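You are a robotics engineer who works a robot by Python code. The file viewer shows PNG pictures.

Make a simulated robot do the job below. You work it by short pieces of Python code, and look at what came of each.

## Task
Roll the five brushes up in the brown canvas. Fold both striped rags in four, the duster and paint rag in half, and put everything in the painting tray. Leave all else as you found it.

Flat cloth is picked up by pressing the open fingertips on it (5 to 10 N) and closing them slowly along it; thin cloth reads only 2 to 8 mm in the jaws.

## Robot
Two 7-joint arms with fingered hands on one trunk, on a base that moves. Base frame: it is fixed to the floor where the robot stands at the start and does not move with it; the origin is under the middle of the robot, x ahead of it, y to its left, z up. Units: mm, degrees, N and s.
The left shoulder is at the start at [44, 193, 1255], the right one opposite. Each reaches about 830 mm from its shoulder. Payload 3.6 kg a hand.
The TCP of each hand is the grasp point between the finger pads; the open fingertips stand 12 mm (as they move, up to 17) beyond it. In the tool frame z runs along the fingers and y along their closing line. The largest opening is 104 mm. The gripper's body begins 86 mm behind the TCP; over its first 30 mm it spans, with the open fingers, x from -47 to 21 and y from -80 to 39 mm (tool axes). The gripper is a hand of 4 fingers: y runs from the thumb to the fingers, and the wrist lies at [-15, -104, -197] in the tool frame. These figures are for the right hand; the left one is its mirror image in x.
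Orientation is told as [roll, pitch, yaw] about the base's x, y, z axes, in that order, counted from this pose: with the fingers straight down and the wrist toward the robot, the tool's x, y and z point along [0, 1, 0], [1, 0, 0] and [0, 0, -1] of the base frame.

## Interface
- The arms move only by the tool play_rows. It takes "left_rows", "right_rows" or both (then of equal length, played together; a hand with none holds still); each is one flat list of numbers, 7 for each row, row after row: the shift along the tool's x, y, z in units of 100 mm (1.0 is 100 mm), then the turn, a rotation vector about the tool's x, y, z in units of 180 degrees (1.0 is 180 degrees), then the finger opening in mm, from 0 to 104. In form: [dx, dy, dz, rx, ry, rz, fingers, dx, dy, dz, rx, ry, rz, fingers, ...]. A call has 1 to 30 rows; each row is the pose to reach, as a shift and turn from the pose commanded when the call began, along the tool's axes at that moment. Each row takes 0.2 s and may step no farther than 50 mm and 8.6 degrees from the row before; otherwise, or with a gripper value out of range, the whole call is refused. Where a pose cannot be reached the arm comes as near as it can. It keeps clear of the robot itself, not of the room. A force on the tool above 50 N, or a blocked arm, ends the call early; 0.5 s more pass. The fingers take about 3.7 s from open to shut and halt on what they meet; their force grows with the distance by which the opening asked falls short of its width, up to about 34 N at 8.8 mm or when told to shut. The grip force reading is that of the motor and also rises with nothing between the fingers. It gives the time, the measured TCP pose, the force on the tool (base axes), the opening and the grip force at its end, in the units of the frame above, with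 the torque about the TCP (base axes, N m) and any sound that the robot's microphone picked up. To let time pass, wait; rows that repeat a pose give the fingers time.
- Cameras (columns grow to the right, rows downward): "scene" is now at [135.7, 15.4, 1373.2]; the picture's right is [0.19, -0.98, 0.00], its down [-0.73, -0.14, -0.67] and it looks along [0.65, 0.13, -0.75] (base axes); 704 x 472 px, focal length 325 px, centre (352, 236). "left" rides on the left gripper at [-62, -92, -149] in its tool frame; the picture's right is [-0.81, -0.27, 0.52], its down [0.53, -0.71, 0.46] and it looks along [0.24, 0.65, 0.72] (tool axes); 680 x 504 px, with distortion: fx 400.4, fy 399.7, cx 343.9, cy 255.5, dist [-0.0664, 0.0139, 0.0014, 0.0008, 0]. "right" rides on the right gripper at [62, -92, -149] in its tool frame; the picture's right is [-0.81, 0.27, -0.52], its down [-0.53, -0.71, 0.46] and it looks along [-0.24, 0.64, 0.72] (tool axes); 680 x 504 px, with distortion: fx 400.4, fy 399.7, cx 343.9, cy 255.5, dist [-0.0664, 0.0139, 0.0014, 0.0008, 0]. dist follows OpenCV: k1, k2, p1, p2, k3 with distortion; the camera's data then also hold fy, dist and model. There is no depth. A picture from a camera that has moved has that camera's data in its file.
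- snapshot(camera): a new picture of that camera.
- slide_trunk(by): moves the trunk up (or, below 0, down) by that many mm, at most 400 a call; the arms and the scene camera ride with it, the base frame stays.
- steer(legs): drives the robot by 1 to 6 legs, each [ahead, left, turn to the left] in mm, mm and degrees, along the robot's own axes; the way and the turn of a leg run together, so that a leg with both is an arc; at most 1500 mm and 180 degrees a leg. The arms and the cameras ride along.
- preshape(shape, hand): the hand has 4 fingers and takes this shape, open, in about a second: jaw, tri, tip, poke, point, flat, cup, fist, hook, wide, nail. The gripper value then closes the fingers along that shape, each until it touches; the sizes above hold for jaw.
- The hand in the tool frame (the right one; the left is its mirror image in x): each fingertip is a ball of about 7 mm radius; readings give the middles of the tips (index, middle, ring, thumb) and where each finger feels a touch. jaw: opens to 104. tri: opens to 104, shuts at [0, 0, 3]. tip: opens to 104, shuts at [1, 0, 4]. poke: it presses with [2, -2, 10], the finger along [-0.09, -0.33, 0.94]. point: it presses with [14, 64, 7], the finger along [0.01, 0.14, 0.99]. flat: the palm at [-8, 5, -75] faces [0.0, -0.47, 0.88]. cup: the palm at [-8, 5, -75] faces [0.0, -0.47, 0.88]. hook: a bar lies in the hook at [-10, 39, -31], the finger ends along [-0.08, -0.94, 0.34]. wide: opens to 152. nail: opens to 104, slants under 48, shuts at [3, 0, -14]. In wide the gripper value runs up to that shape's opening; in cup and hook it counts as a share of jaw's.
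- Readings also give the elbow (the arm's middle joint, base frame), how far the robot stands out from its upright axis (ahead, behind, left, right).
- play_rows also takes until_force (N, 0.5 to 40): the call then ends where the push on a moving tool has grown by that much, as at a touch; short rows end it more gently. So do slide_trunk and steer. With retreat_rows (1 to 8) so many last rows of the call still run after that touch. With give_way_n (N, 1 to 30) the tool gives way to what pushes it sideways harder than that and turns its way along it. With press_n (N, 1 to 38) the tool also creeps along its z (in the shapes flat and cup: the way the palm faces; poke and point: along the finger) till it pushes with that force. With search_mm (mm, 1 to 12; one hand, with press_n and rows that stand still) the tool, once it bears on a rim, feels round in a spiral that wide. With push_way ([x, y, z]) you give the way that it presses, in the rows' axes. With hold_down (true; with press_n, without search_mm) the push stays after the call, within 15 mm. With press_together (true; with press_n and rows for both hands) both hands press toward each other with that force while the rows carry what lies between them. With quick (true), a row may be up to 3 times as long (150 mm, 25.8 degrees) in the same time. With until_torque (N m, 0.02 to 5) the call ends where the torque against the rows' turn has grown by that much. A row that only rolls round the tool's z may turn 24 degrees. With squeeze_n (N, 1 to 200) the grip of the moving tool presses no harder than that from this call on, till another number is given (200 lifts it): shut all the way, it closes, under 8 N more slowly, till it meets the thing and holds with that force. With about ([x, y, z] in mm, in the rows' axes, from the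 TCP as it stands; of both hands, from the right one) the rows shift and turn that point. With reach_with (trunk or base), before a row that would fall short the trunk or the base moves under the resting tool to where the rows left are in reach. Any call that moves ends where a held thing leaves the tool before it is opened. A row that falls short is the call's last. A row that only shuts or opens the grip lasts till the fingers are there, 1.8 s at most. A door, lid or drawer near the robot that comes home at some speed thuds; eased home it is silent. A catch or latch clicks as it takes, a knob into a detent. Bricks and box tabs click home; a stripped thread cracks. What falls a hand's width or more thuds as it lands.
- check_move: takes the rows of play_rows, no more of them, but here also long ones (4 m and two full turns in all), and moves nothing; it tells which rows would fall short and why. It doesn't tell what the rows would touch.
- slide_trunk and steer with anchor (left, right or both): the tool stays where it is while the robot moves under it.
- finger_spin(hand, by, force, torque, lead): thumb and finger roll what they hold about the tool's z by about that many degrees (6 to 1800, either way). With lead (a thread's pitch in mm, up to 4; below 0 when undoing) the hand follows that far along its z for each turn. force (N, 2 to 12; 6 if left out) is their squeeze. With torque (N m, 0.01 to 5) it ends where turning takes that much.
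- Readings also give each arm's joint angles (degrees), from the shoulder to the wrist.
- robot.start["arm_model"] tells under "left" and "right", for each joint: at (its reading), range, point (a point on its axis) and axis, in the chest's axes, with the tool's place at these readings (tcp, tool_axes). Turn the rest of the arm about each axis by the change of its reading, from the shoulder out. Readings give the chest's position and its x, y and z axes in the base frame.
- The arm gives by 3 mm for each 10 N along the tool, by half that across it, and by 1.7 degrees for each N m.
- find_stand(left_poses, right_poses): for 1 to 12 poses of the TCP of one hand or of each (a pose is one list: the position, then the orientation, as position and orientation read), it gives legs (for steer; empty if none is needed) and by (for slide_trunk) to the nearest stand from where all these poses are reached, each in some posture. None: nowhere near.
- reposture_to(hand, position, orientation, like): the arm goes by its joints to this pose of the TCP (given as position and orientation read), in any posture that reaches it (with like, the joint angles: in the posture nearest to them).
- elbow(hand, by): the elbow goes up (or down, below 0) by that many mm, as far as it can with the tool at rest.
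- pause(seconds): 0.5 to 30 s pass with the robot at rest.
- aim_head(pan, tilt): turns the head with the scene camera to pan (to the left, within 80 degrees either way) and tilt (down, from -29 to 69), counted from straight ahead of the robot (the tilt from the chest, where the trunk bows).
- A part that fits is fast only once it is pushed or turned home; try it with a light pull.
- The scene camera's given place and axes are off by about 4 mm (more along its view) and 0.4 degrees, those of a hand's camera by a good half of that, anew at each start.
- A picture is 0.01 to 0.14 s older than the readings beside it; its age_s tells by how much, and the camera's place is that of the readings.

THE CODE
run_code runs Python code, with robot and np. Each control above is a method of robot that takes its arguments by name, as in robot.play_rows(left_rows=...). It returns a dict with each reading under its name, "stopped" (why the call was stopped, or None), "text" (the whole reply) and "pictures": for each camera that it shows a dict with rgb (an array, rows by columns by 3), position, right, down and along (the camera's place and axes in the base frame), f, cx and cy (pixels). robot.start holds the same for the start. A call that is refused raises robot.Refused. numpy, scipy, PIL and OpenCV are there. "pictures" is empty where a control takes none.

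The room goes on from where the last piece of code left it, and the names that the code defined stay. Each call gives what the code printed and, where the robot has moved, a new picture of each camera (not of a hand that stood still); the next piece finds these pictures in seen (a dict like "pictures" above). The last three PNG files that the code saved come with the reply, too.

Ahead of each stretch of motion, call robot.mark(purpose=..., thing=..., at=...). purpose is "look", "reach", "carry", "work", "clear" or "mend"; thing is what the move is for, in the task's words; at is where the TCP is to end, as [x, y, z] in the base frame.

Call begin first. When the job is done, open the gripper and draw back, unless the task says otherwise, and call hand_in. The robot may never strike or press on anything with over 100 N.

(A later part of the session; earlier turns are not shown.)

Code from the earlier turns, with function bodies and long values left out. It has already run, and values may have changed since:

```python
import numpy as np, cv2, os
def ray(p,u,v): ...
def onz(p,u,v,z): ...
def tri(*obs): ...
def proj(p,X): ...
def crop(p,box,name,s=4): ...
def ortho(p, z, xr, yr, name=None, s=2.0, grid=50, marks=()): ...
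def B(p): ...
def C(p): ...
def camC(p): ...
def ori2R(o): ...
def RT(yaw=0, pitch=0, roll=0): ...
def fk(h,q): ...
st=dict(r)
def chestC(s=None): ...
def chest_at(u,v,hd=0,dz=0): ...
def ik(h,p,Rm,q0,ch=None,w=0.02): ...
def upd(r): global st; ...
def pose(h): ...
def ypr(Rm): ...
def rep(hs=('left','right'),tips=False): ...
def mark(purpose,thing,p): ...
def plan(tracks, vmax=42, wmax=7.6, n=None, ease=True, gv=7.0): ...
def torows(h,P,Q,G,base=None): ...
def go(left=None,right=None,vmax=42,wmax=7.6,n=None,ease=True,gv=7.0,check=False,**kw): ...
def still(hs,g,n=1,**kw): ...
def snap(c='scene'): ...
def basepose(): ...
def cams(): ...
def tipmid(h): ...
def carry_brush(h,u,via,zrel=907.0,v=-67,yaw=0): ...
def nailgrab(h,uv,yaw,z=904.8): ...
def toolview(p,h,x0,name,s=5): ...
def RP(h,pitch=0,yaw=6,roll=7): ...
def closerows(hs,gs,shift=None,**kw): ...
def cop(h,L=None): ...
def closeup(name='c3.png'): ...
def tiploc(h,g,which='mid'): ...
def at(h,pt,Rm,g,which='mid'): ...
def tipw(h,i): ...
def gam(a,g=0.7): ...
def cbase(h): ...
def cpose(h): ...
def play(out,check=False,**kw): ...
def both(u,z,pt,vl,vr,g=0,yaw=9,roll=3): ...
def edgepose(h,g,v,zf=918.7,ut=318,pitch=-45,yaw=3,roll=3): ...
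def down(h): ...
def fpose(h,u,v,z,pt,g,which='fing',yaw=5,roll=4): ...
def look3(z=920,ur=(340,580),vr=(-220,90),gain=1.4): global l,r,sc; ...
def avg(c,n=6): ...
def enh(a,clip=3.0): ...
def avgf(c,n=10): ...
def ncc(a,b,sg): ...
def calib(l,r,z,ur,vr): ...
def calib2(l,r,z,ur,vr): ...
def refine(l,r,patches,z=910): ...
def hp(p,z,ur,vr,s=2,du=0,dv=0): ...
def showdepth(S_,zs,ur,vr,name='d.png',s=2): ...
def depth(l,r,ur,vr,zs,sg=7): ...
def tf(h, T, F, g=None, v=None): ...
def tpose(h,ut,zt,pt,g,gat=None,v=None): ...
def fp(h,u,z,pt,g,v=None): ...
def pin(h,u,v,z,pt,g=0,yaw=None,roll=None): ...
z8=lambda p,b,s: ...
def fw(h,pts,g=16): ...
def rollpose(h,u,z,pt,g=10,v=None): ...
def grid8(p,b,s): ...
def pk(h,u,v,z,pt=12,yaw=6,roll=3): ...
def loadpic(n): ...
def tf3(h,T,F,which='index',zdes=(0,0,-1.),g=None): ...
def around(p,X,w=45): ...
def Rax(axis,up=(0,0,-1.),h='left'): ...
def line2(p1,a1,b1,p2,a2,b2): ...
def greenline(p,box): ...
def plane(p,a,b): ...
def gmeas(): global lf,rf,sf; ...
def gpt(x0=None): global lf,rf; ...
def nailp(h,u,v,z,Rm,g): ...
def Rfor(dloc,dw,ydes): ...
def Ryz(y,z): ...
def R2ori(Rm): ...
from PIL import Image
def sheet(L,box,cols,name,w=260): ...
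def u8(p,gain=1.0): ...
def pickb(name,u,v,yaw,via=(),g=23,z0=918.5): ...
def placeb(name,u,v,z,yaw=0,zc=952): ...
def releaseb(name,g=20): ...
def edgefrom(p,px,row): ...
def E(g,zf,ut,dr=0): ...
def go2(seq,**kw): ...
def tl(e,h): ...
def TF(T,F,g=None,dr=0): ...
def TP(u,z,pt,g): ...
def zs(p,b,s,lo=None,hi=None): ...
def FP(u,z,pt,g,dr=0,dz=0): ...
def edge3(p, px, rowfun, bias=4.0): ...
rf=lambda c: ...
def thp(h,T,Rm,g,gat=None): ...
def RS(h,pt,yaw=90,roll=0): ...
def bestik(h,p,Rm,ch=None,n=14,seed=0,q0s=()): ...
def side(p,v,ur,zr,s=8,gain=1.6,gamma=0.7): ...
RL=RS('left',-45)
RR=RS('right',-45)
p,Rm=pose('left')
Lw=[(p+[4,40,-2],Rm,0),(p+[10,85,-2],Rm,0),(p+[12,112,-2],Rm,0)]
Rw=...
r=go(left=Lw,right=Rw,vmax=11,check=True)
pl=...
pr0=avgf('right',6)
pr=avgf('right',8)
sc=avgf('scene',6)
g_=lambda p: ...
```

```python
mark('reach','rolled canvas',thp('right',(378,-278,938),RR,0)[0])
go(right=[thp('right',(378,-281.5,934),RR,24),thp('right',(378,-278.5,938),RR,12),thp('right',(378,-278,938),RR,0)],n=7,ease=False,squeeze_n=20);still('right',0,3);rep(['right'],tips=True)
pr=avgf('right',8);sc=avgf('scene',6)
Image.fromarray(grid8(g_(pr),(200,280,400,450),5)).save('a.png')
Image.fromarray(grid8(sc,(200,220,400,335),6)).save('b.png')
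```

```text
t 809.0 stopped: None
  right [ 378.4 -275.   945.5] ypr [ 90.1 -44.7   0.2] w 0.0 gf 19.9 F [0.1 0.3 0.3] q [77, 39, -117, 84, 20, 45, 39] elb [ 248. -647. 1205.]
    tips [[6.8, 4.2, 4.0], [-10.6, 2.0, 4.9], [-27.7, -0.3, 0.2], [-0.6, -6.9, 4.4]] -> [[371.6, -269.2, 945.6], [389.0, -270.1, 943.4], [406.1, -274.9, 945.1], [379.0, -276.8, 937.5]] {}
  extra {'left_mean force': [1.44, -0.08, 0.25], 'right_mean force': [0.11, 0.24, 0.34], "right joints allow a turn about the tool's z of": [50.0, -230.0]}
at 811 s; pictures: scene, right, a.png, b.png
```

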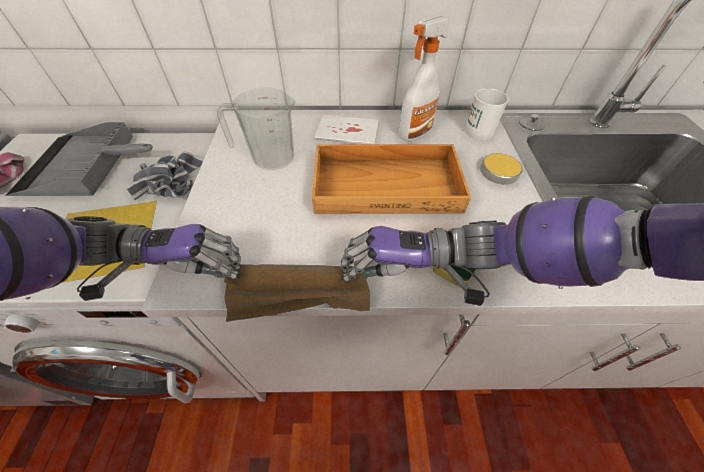

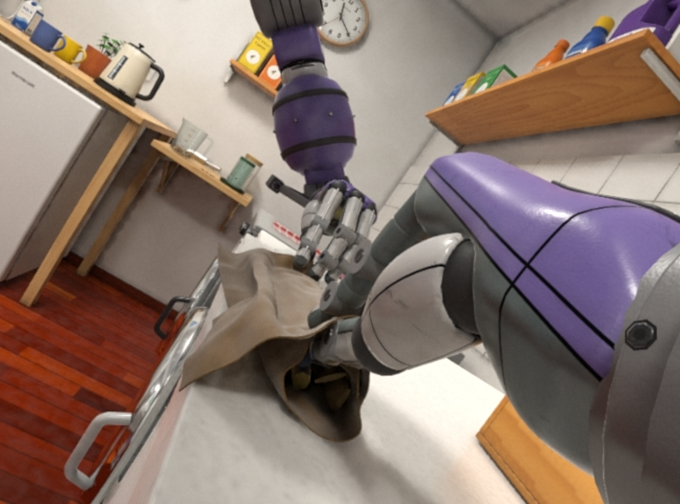

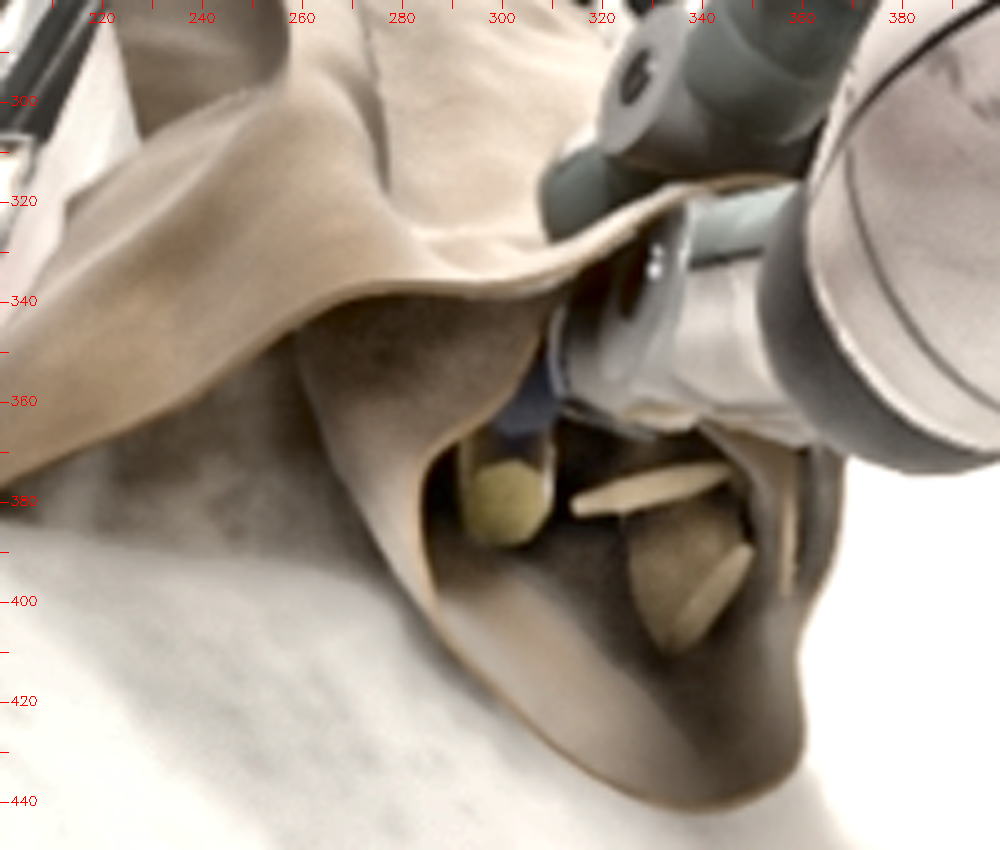

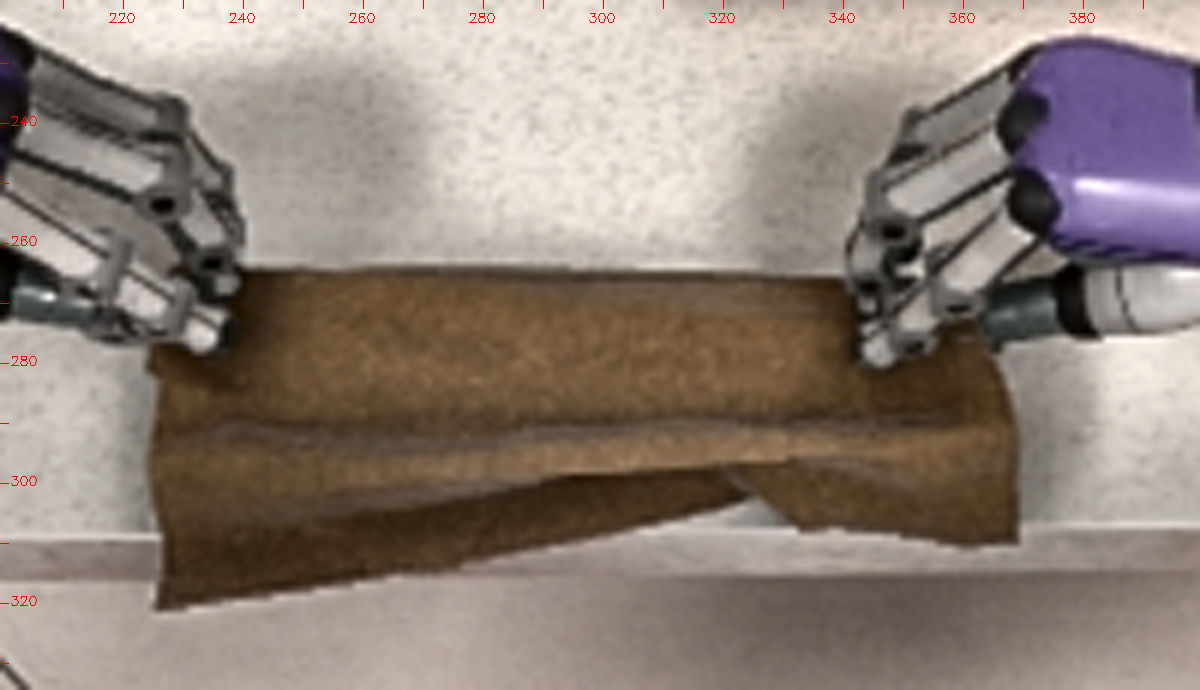

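```python
mark('carry','rolled canvas',(402,-174,968))
go(left=[((392,-73,953),RL,0),((402,-74,968),RL,0)],right=[((388,-274.5,955),RR,0),((402,-274,969),RR,0)],vmax=6);rep(tips=True)
pr=avgf('right',8);pl=avgf('left',8);sc=avgf('scene',6)
Image.fromarray(np.hstack([grid8(g_(pl),(290,260,490,470),4),grid8(g_(pr),(200,260,400,470),4)])).save('a.png')
Image.fromarray(grid8(sc,(200,205,400,320),6)).save('b.png')
```

```text
t 813.5 stopped: None
  left [401.8 -73.5 967.9] ypr [-90.1 -45.3   0.1] w 0.0 gf 20.1 F [ 1.4 -0.6 -0.1] q [74, 55, -108, 64, 4, 76, 50] elb [ 194.  154. 1217.]
    tips [[-7.0, 2.6, 4.4], [12.6, -1.2, 4.1], [27.7, 0.0, -0.4], [0.2, -9.5, 3.3]] -> [[394.8, -78.5, 966.6], [414.4, -75.6, 964.2], [429.5, -73.3, 968.2], [402.0, -69.2, 958.8]] {}
  right [ 402.  -274.5  969.2] ypr [ 90.1 -45.   -0.2] w 0.0 gf 19.7 F [ 0.1 -0.  -0.2] q [80, 39, -117, 83, 19, 46, 42] elb [ 256. -644. 1218.]
    tips [[6.8, 4.2, 4.0], [-10.6, 2.0, 4.9], [-27.7, -0.3, 0.2], [-0.6, -6.9, 4.4]] -> [[395.2, -268.7, 969.3], [412.6, -269.6, 967.2], [429.7, -274.6, 968.9], [402.6, -276.3, 961.2]] {}
  extra {"left joints allow a turn about the tool's z of": [360.0, -280.0], "right joints allow a turn about the tool's z of": [50.0, -240.0]}
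at 816 s; pictures: scene, right, left, a.png, b.png
```

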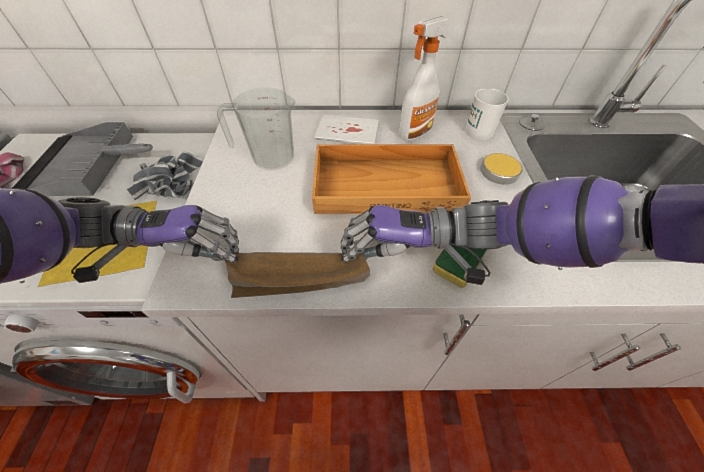

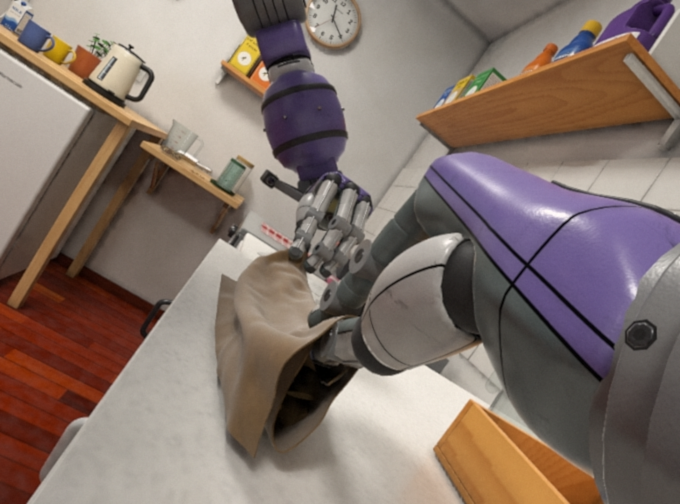

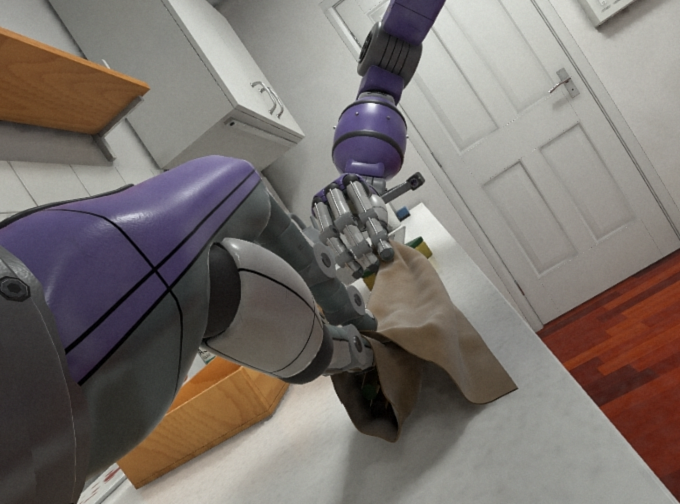

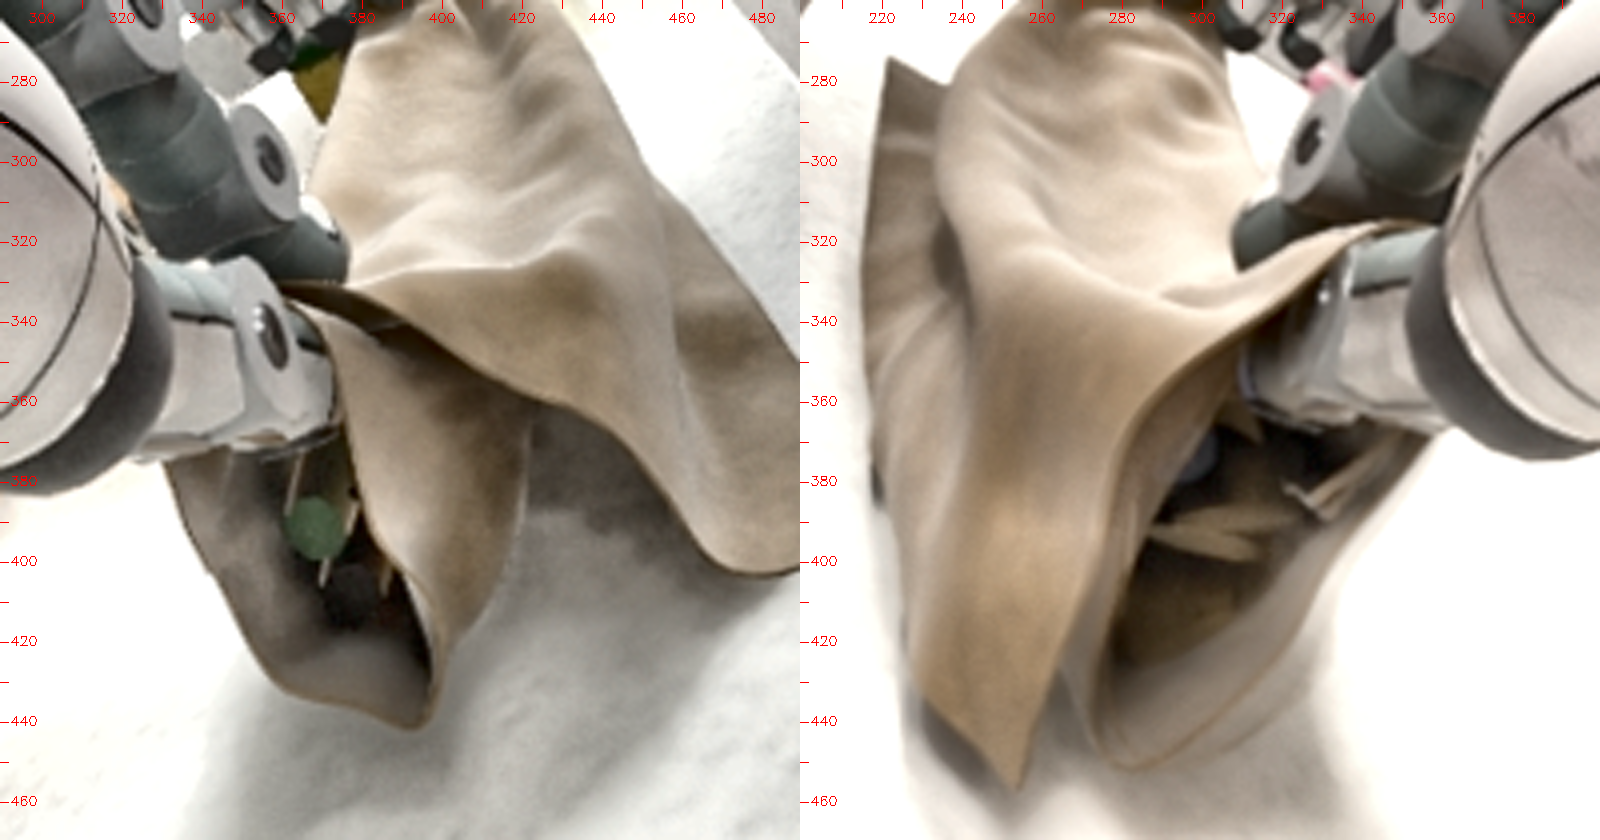

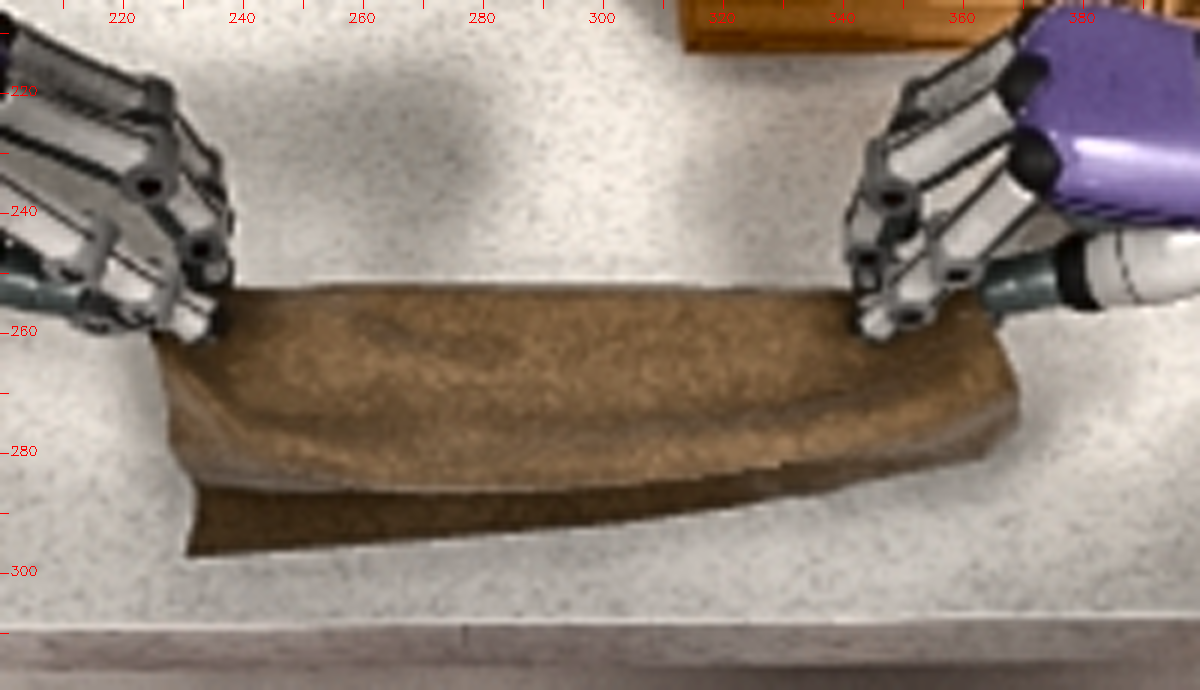

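```python
RL2,RR2=RS('left',-26),RS('right',-26)
def RO(u,vc,z,pt,hs=100.3): return dict(left=((u,vc+hs,z),RS('left',pt),0),right=((u,vc-hs,z+1),RS('right',pt),0))
seq=[RO(415,-185,1000,-42),RO(460,-240,1036,-33),RO(490,-275,1042,-26,99.5)]
go2(seq+[RO(490,-275,975,-26),RO(460,-275,955,-26)],vmax=16,check=True)
mark('carry','rolled canvas',(490,-275,1042))
go2(seq,vmax=14,wmax=3);rep()
pr=avgf('right',5);pl=avgf('left',5)
Image.fromarray(np.hstack([grid8(g_(pl),(290,260,520,500),3.4),grid8(g_(pr),(170,260,400,500),3.4)])).save('a.png')
print(st['stands out'])
```

```text
19 rows; every row is in reach
left fingertips at the last pose, as now bent (base frame): [[485.0, -33.0, 952.0], [503.0, -24.0, 951.0], [517.0, -19.0, 955.0], [489.0, -21.0, 947.0]]
right fingertips at the last pose, as now bent (base frame): [[544.0, -215.0, 954.0], [560.0, -210.0, 953.0], [579.0, -209.0, 956.0], [553.0, -222.0, 949.0]]
t 819.1 stopped: None
  left [ 489.5 -176.4 1041.3] ypr [-90.2 -25.9   0.1] w 0.0 gf 20.2 F [ 0.7 -1.1  0.1] q [96, 42, -115, 73, -9, 54, 77] elb [ 261.  106. 1291.]
  right [ 489.7 -374.8 1042.5] ypr [ 89.9 -25.8  -0. ] w 0.0 gf 19.7 F [ 0.3  0.2 -0.1] q [102, 40, -125, 73, 1, 54, 72] elb [ 268. -650. 1311.]
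  extra {"left joints allow a turn about the tool's z of": [360.0, -250.0], "right joints allow a turn about the tool's z of": [250.0, -360.0]}
[550.0, 260.0, 460.0, 450.0]
at 820 s; pictures: scene, right, left, a.png
```

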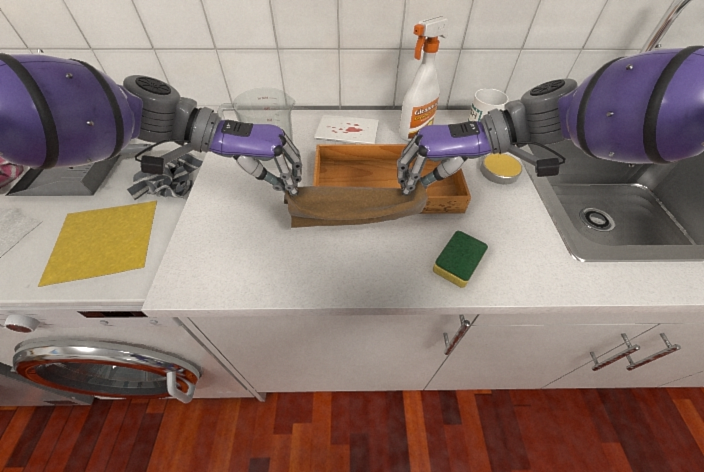

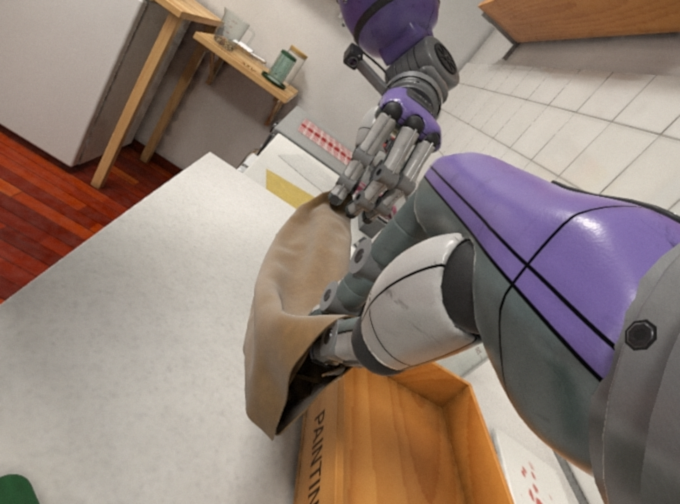

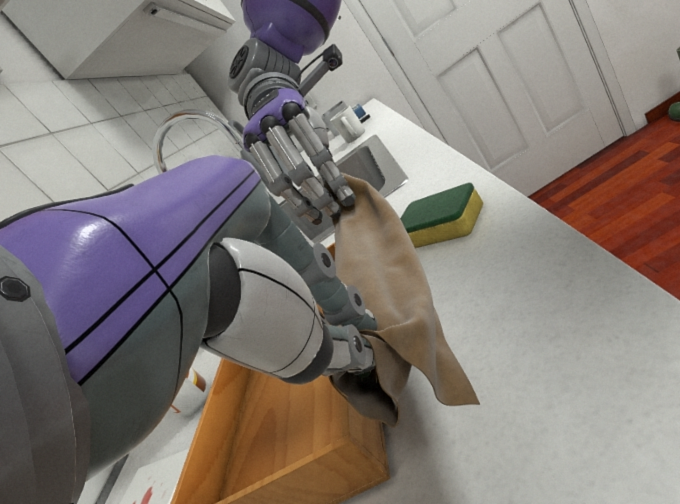

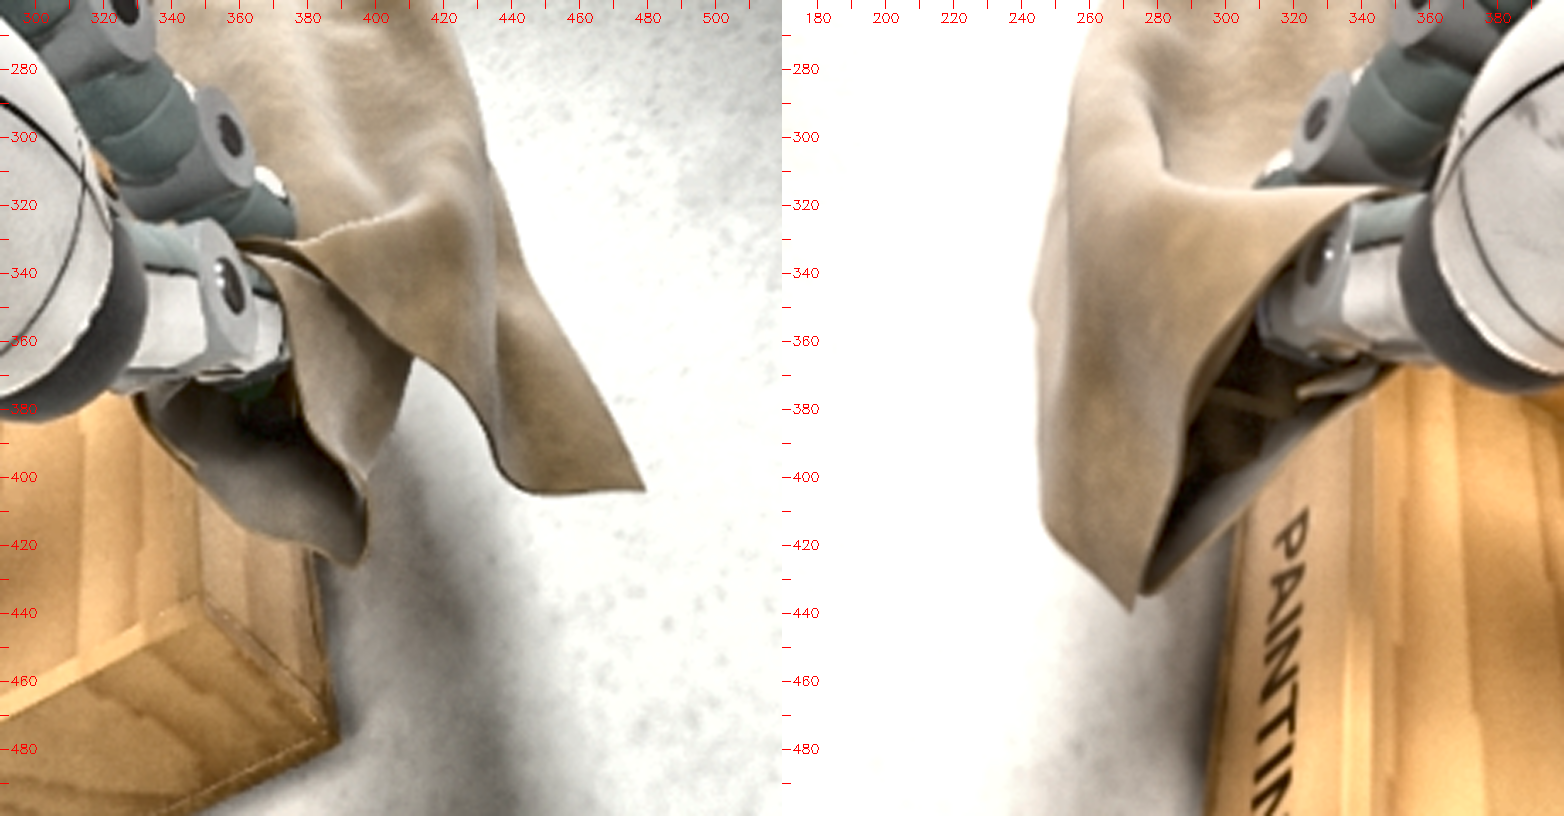

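```python
mark('carry','rolled canvas',(615,-353,1042))
r=upd(robot.steer(legs=[[125,-78,0]]));print(basepose(),r['stopped']);rep()
pr=avgf('right',6);pl=avgf('left',6);sc=avgf('scene',6)
Image.fromarray(np.hstack([side(pl,pose('left')[0][1]+14,(540,690),(900,1060),s=5),side(pr,pose('right')[0][1]-18,(540,690),(900,1060),s=5)])).save('a.png')
_=ortho(u8(sc),962,(500,760),(-560,-150),'o.png',s=2.4,grid=20)
```

```text
(np.float64(133.1), np.float64(-356.0), 0.3) None
t 821.6 stopped: None
  left [ 613.1 -250.  1042. ] ypr [-89.7 -26.    0.2] w 0.0 gf 20.0 F [ 0.7 -1.2  0.3] q [97, 42, -115, 73, -9, 54, 77] elb [ 383.   30. 1292.]
  right [ 614.9 -448.3 1043.1] ypr [ 90.5 -25.8  -0.1] w 0.0 gf 19.7 F [ 0.3  0.5 -0.4] q [102, 40, -125, 73, 1, 54, 72] elb [ 396. -727. 1312.]
at 822 s; pictures: scene, right, left, a.png, o.png
```

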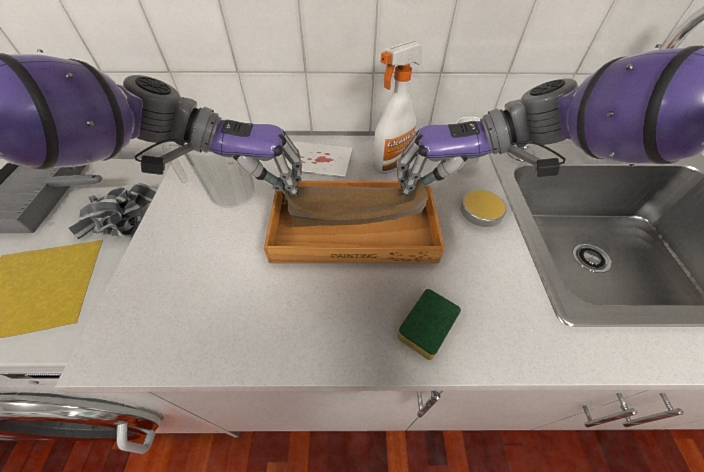

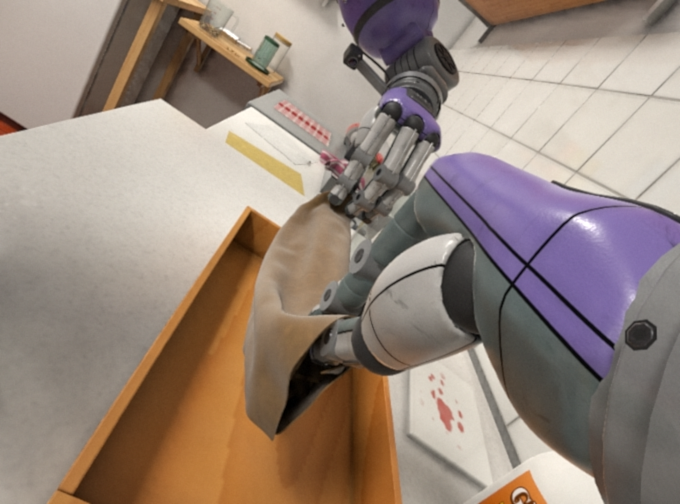

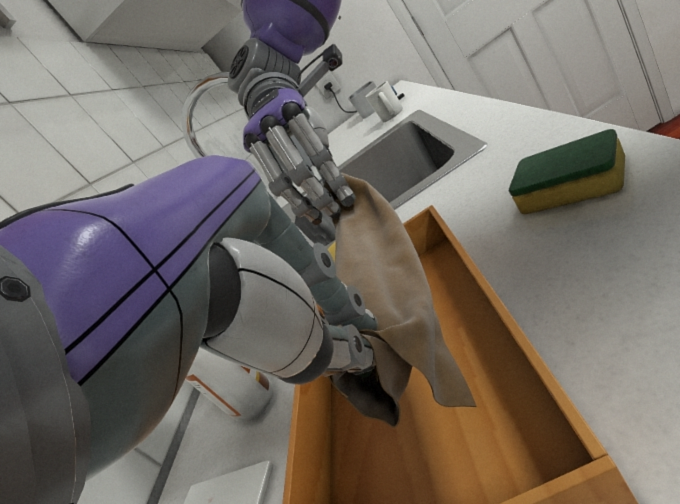

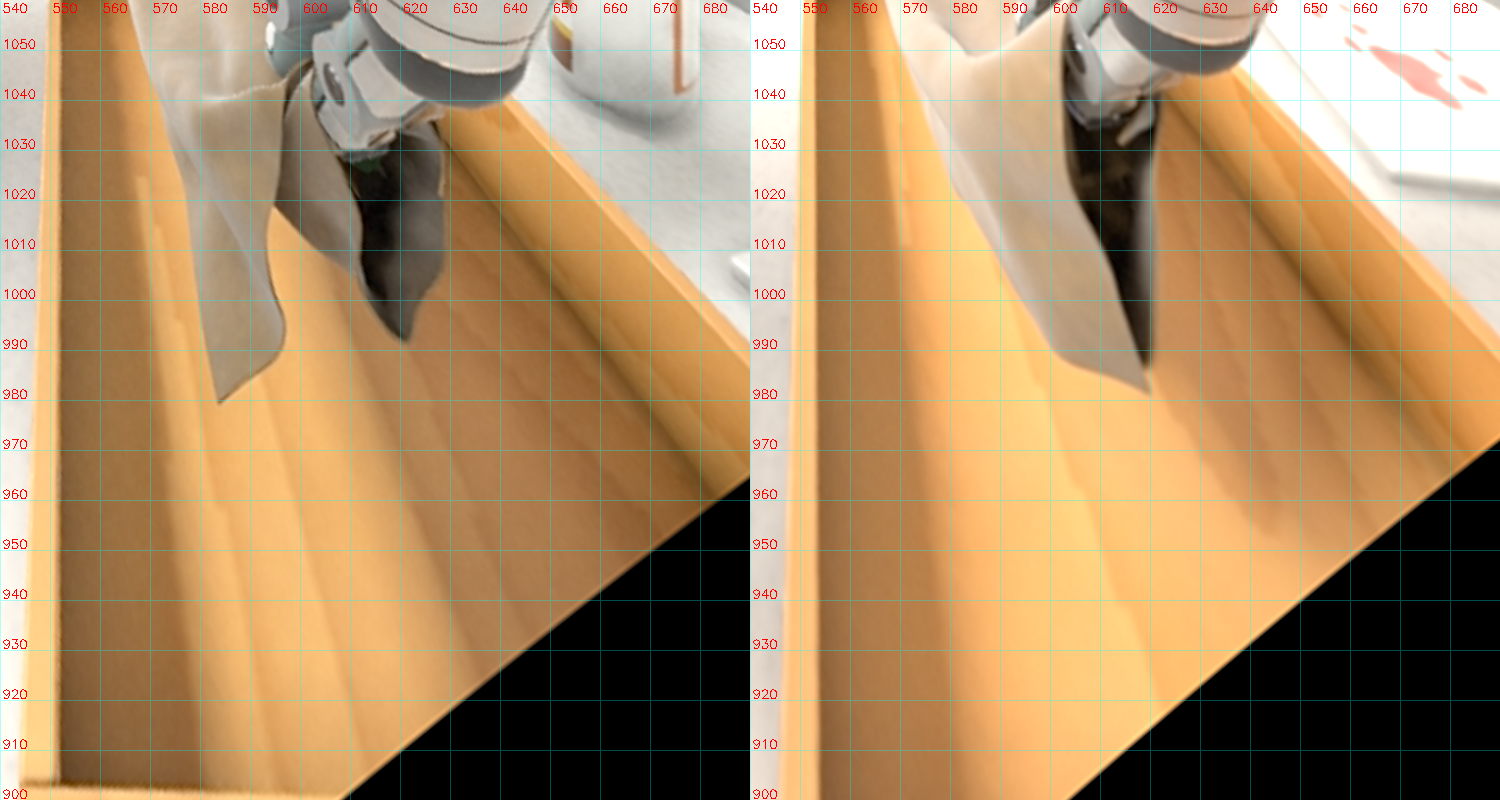

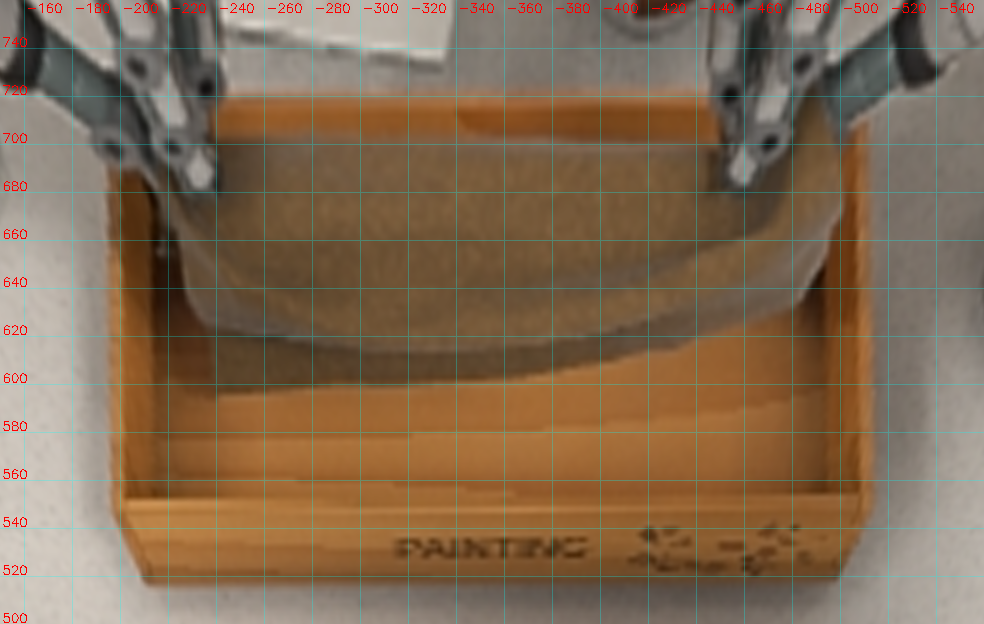

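```python
mark('carry','rolled canvas',(578,-351.5,953))
go2([RO(630,-351.5,1010,-26,99.5),RO(634,-351.5,979,-26,99.5)],vmax=12)
go2([RO(620,-351.5,975,-26,99.7),RO(596,-351.5,971,-26,100)],vmax=7,ease=False);rep()
pr=avgf('right',6);pl=avgf('left',6);sc=avgf('scene',6)
Image.fromarray(np.hstack([side(pl,pose('left')[0][1]+14,(540,670),(900,1000),s=6),side(pr,pose('right')[0][1]-18,(540,670),(900,1000),s=6)])).save('a.png')
Image.fromarray(grid8(sc,(255,170,455,275),6)).save('b.png')
```

```text
t 826.2 stopped: None
  left [ 595.8 -251.7  971. ] ypr [-90.2 -26.1   0.1] w 0.0 gf 20.0 F [ 0.6 -1.4  0.2] q [87, 41, -113, 70, -9, 53, 70] elb [ 381.   24. 1250.]
  right [ 596.  -452.3  972. ] ypr [ 90.1 -25.9   0. ] w 0.0 gf 19.7 F [ 0.1  0.7 -0.1] q [92, 40, -123, 71, 0, 51, 64] elb [ 393. -727. 1269.]
  extra {"left joints allow a turn about the tool's z of": [360.0, -260.0], "right joints allow a turn about the tool's z of": [230.0, -360.0]}
at 827 s; pictures: scene, right, left, a.png, b.png
```

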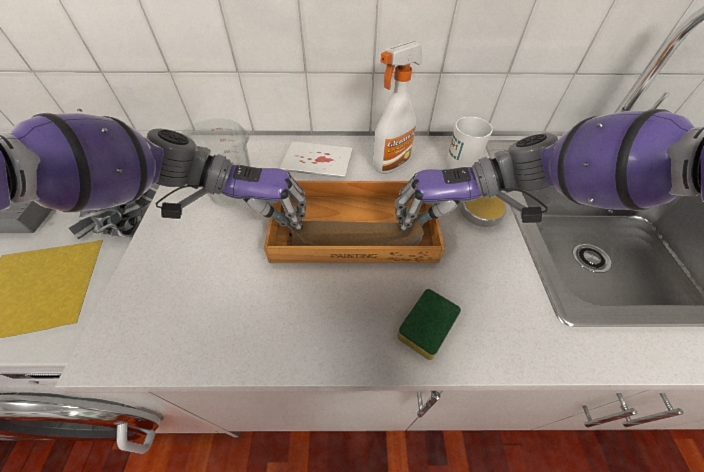

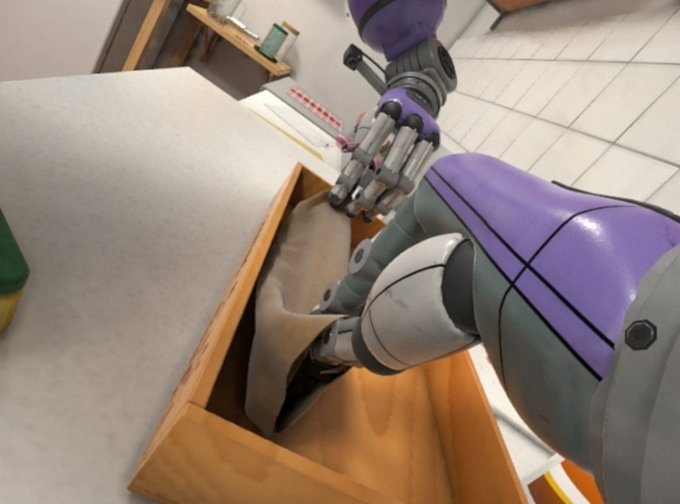

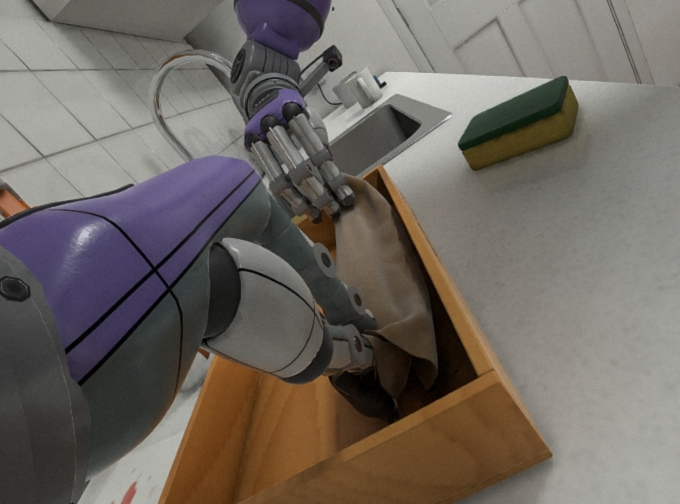

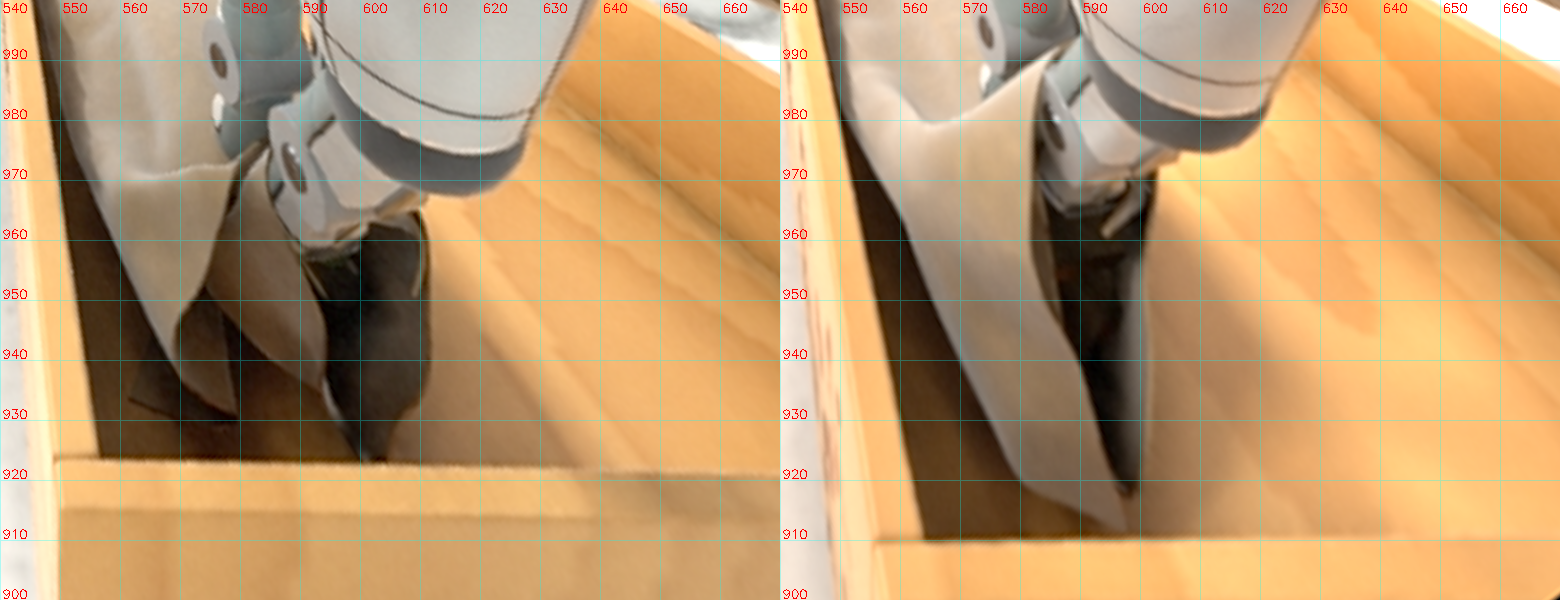

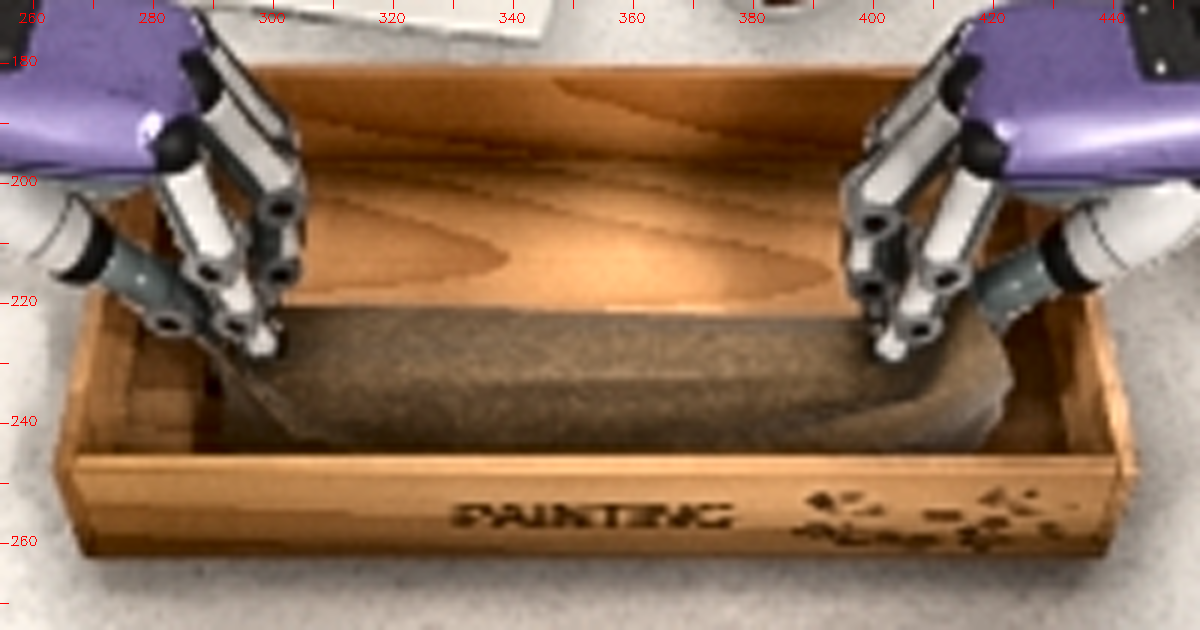

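```python
mark('carry','rolled canvas',(588,-351.5,950))
go2([RO(591,-351.5,961,-26,100.5),RO(588,-351.5,949,-26,101)],vmax=5,until_force=4);rep(tips=True)
pr=avgf('right',6);pl=avgf('left',6);sc=avgf('scene',6)
Image.fromarray(np.hstack([grid8(g_(pl),(290,160,520,440),3.2),grid8(g_(pr),(170,160,400,440),3.2)])).save('a.png')
Image.fromarray(grid8(sc,(255,170,455,275),6)).save('b.png')
```

```text
t 828.4 stopped: None
  left [ 588.2 -250.4  948.6] ypr [-89.7 -25.6   0. ] w 0.0 gf 20.0 F [ 0.7 -1.5  1.1] q [84, 41, -113, 69, -9, 51, 68] elb [ 378.   23. 1239.]
    tips [[-7.0, 2.6, 4.4], [12.6, -1.2, 4.1], [27.7, 0.0, -0.4], [0.2, -9.5, 3.3]] -> [[581.2, -254.7, 945.8], [600.8, -251.0, 944.4], [615.9, -250.1, 949.0], [588.4, -243.2, 941.5]] {}
  right [ 588.7 -451.8  949.9] ypr [ 90. -26.   0.] w 0.0 gf 20.0 F [0.3 0.4 0.7] q [89, 40, -122, 70, 1, 50, 62] elb [ 392. -726. 1255.]
    tips [[6.8, 4.2, 4.0], [-10.6, 2.0, 4.9], [-27.7, -0.3, 0.2], [-0.6, -6.9, 4.4]] -> [[581.9, -446.2, 948.1], [599.3, -447.8, 946.4], [616.4, -452.0, 949.6], [589.3, -456.0, 942.9]] {}
  extra {"left joints allow a turn about the tool's z of": [360.0, -230.0], "right joints allow a turn about the tool's z of": [220.0, -360.0]}
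at 829 s; pictures: scene, right, left, a.png, b.png
```

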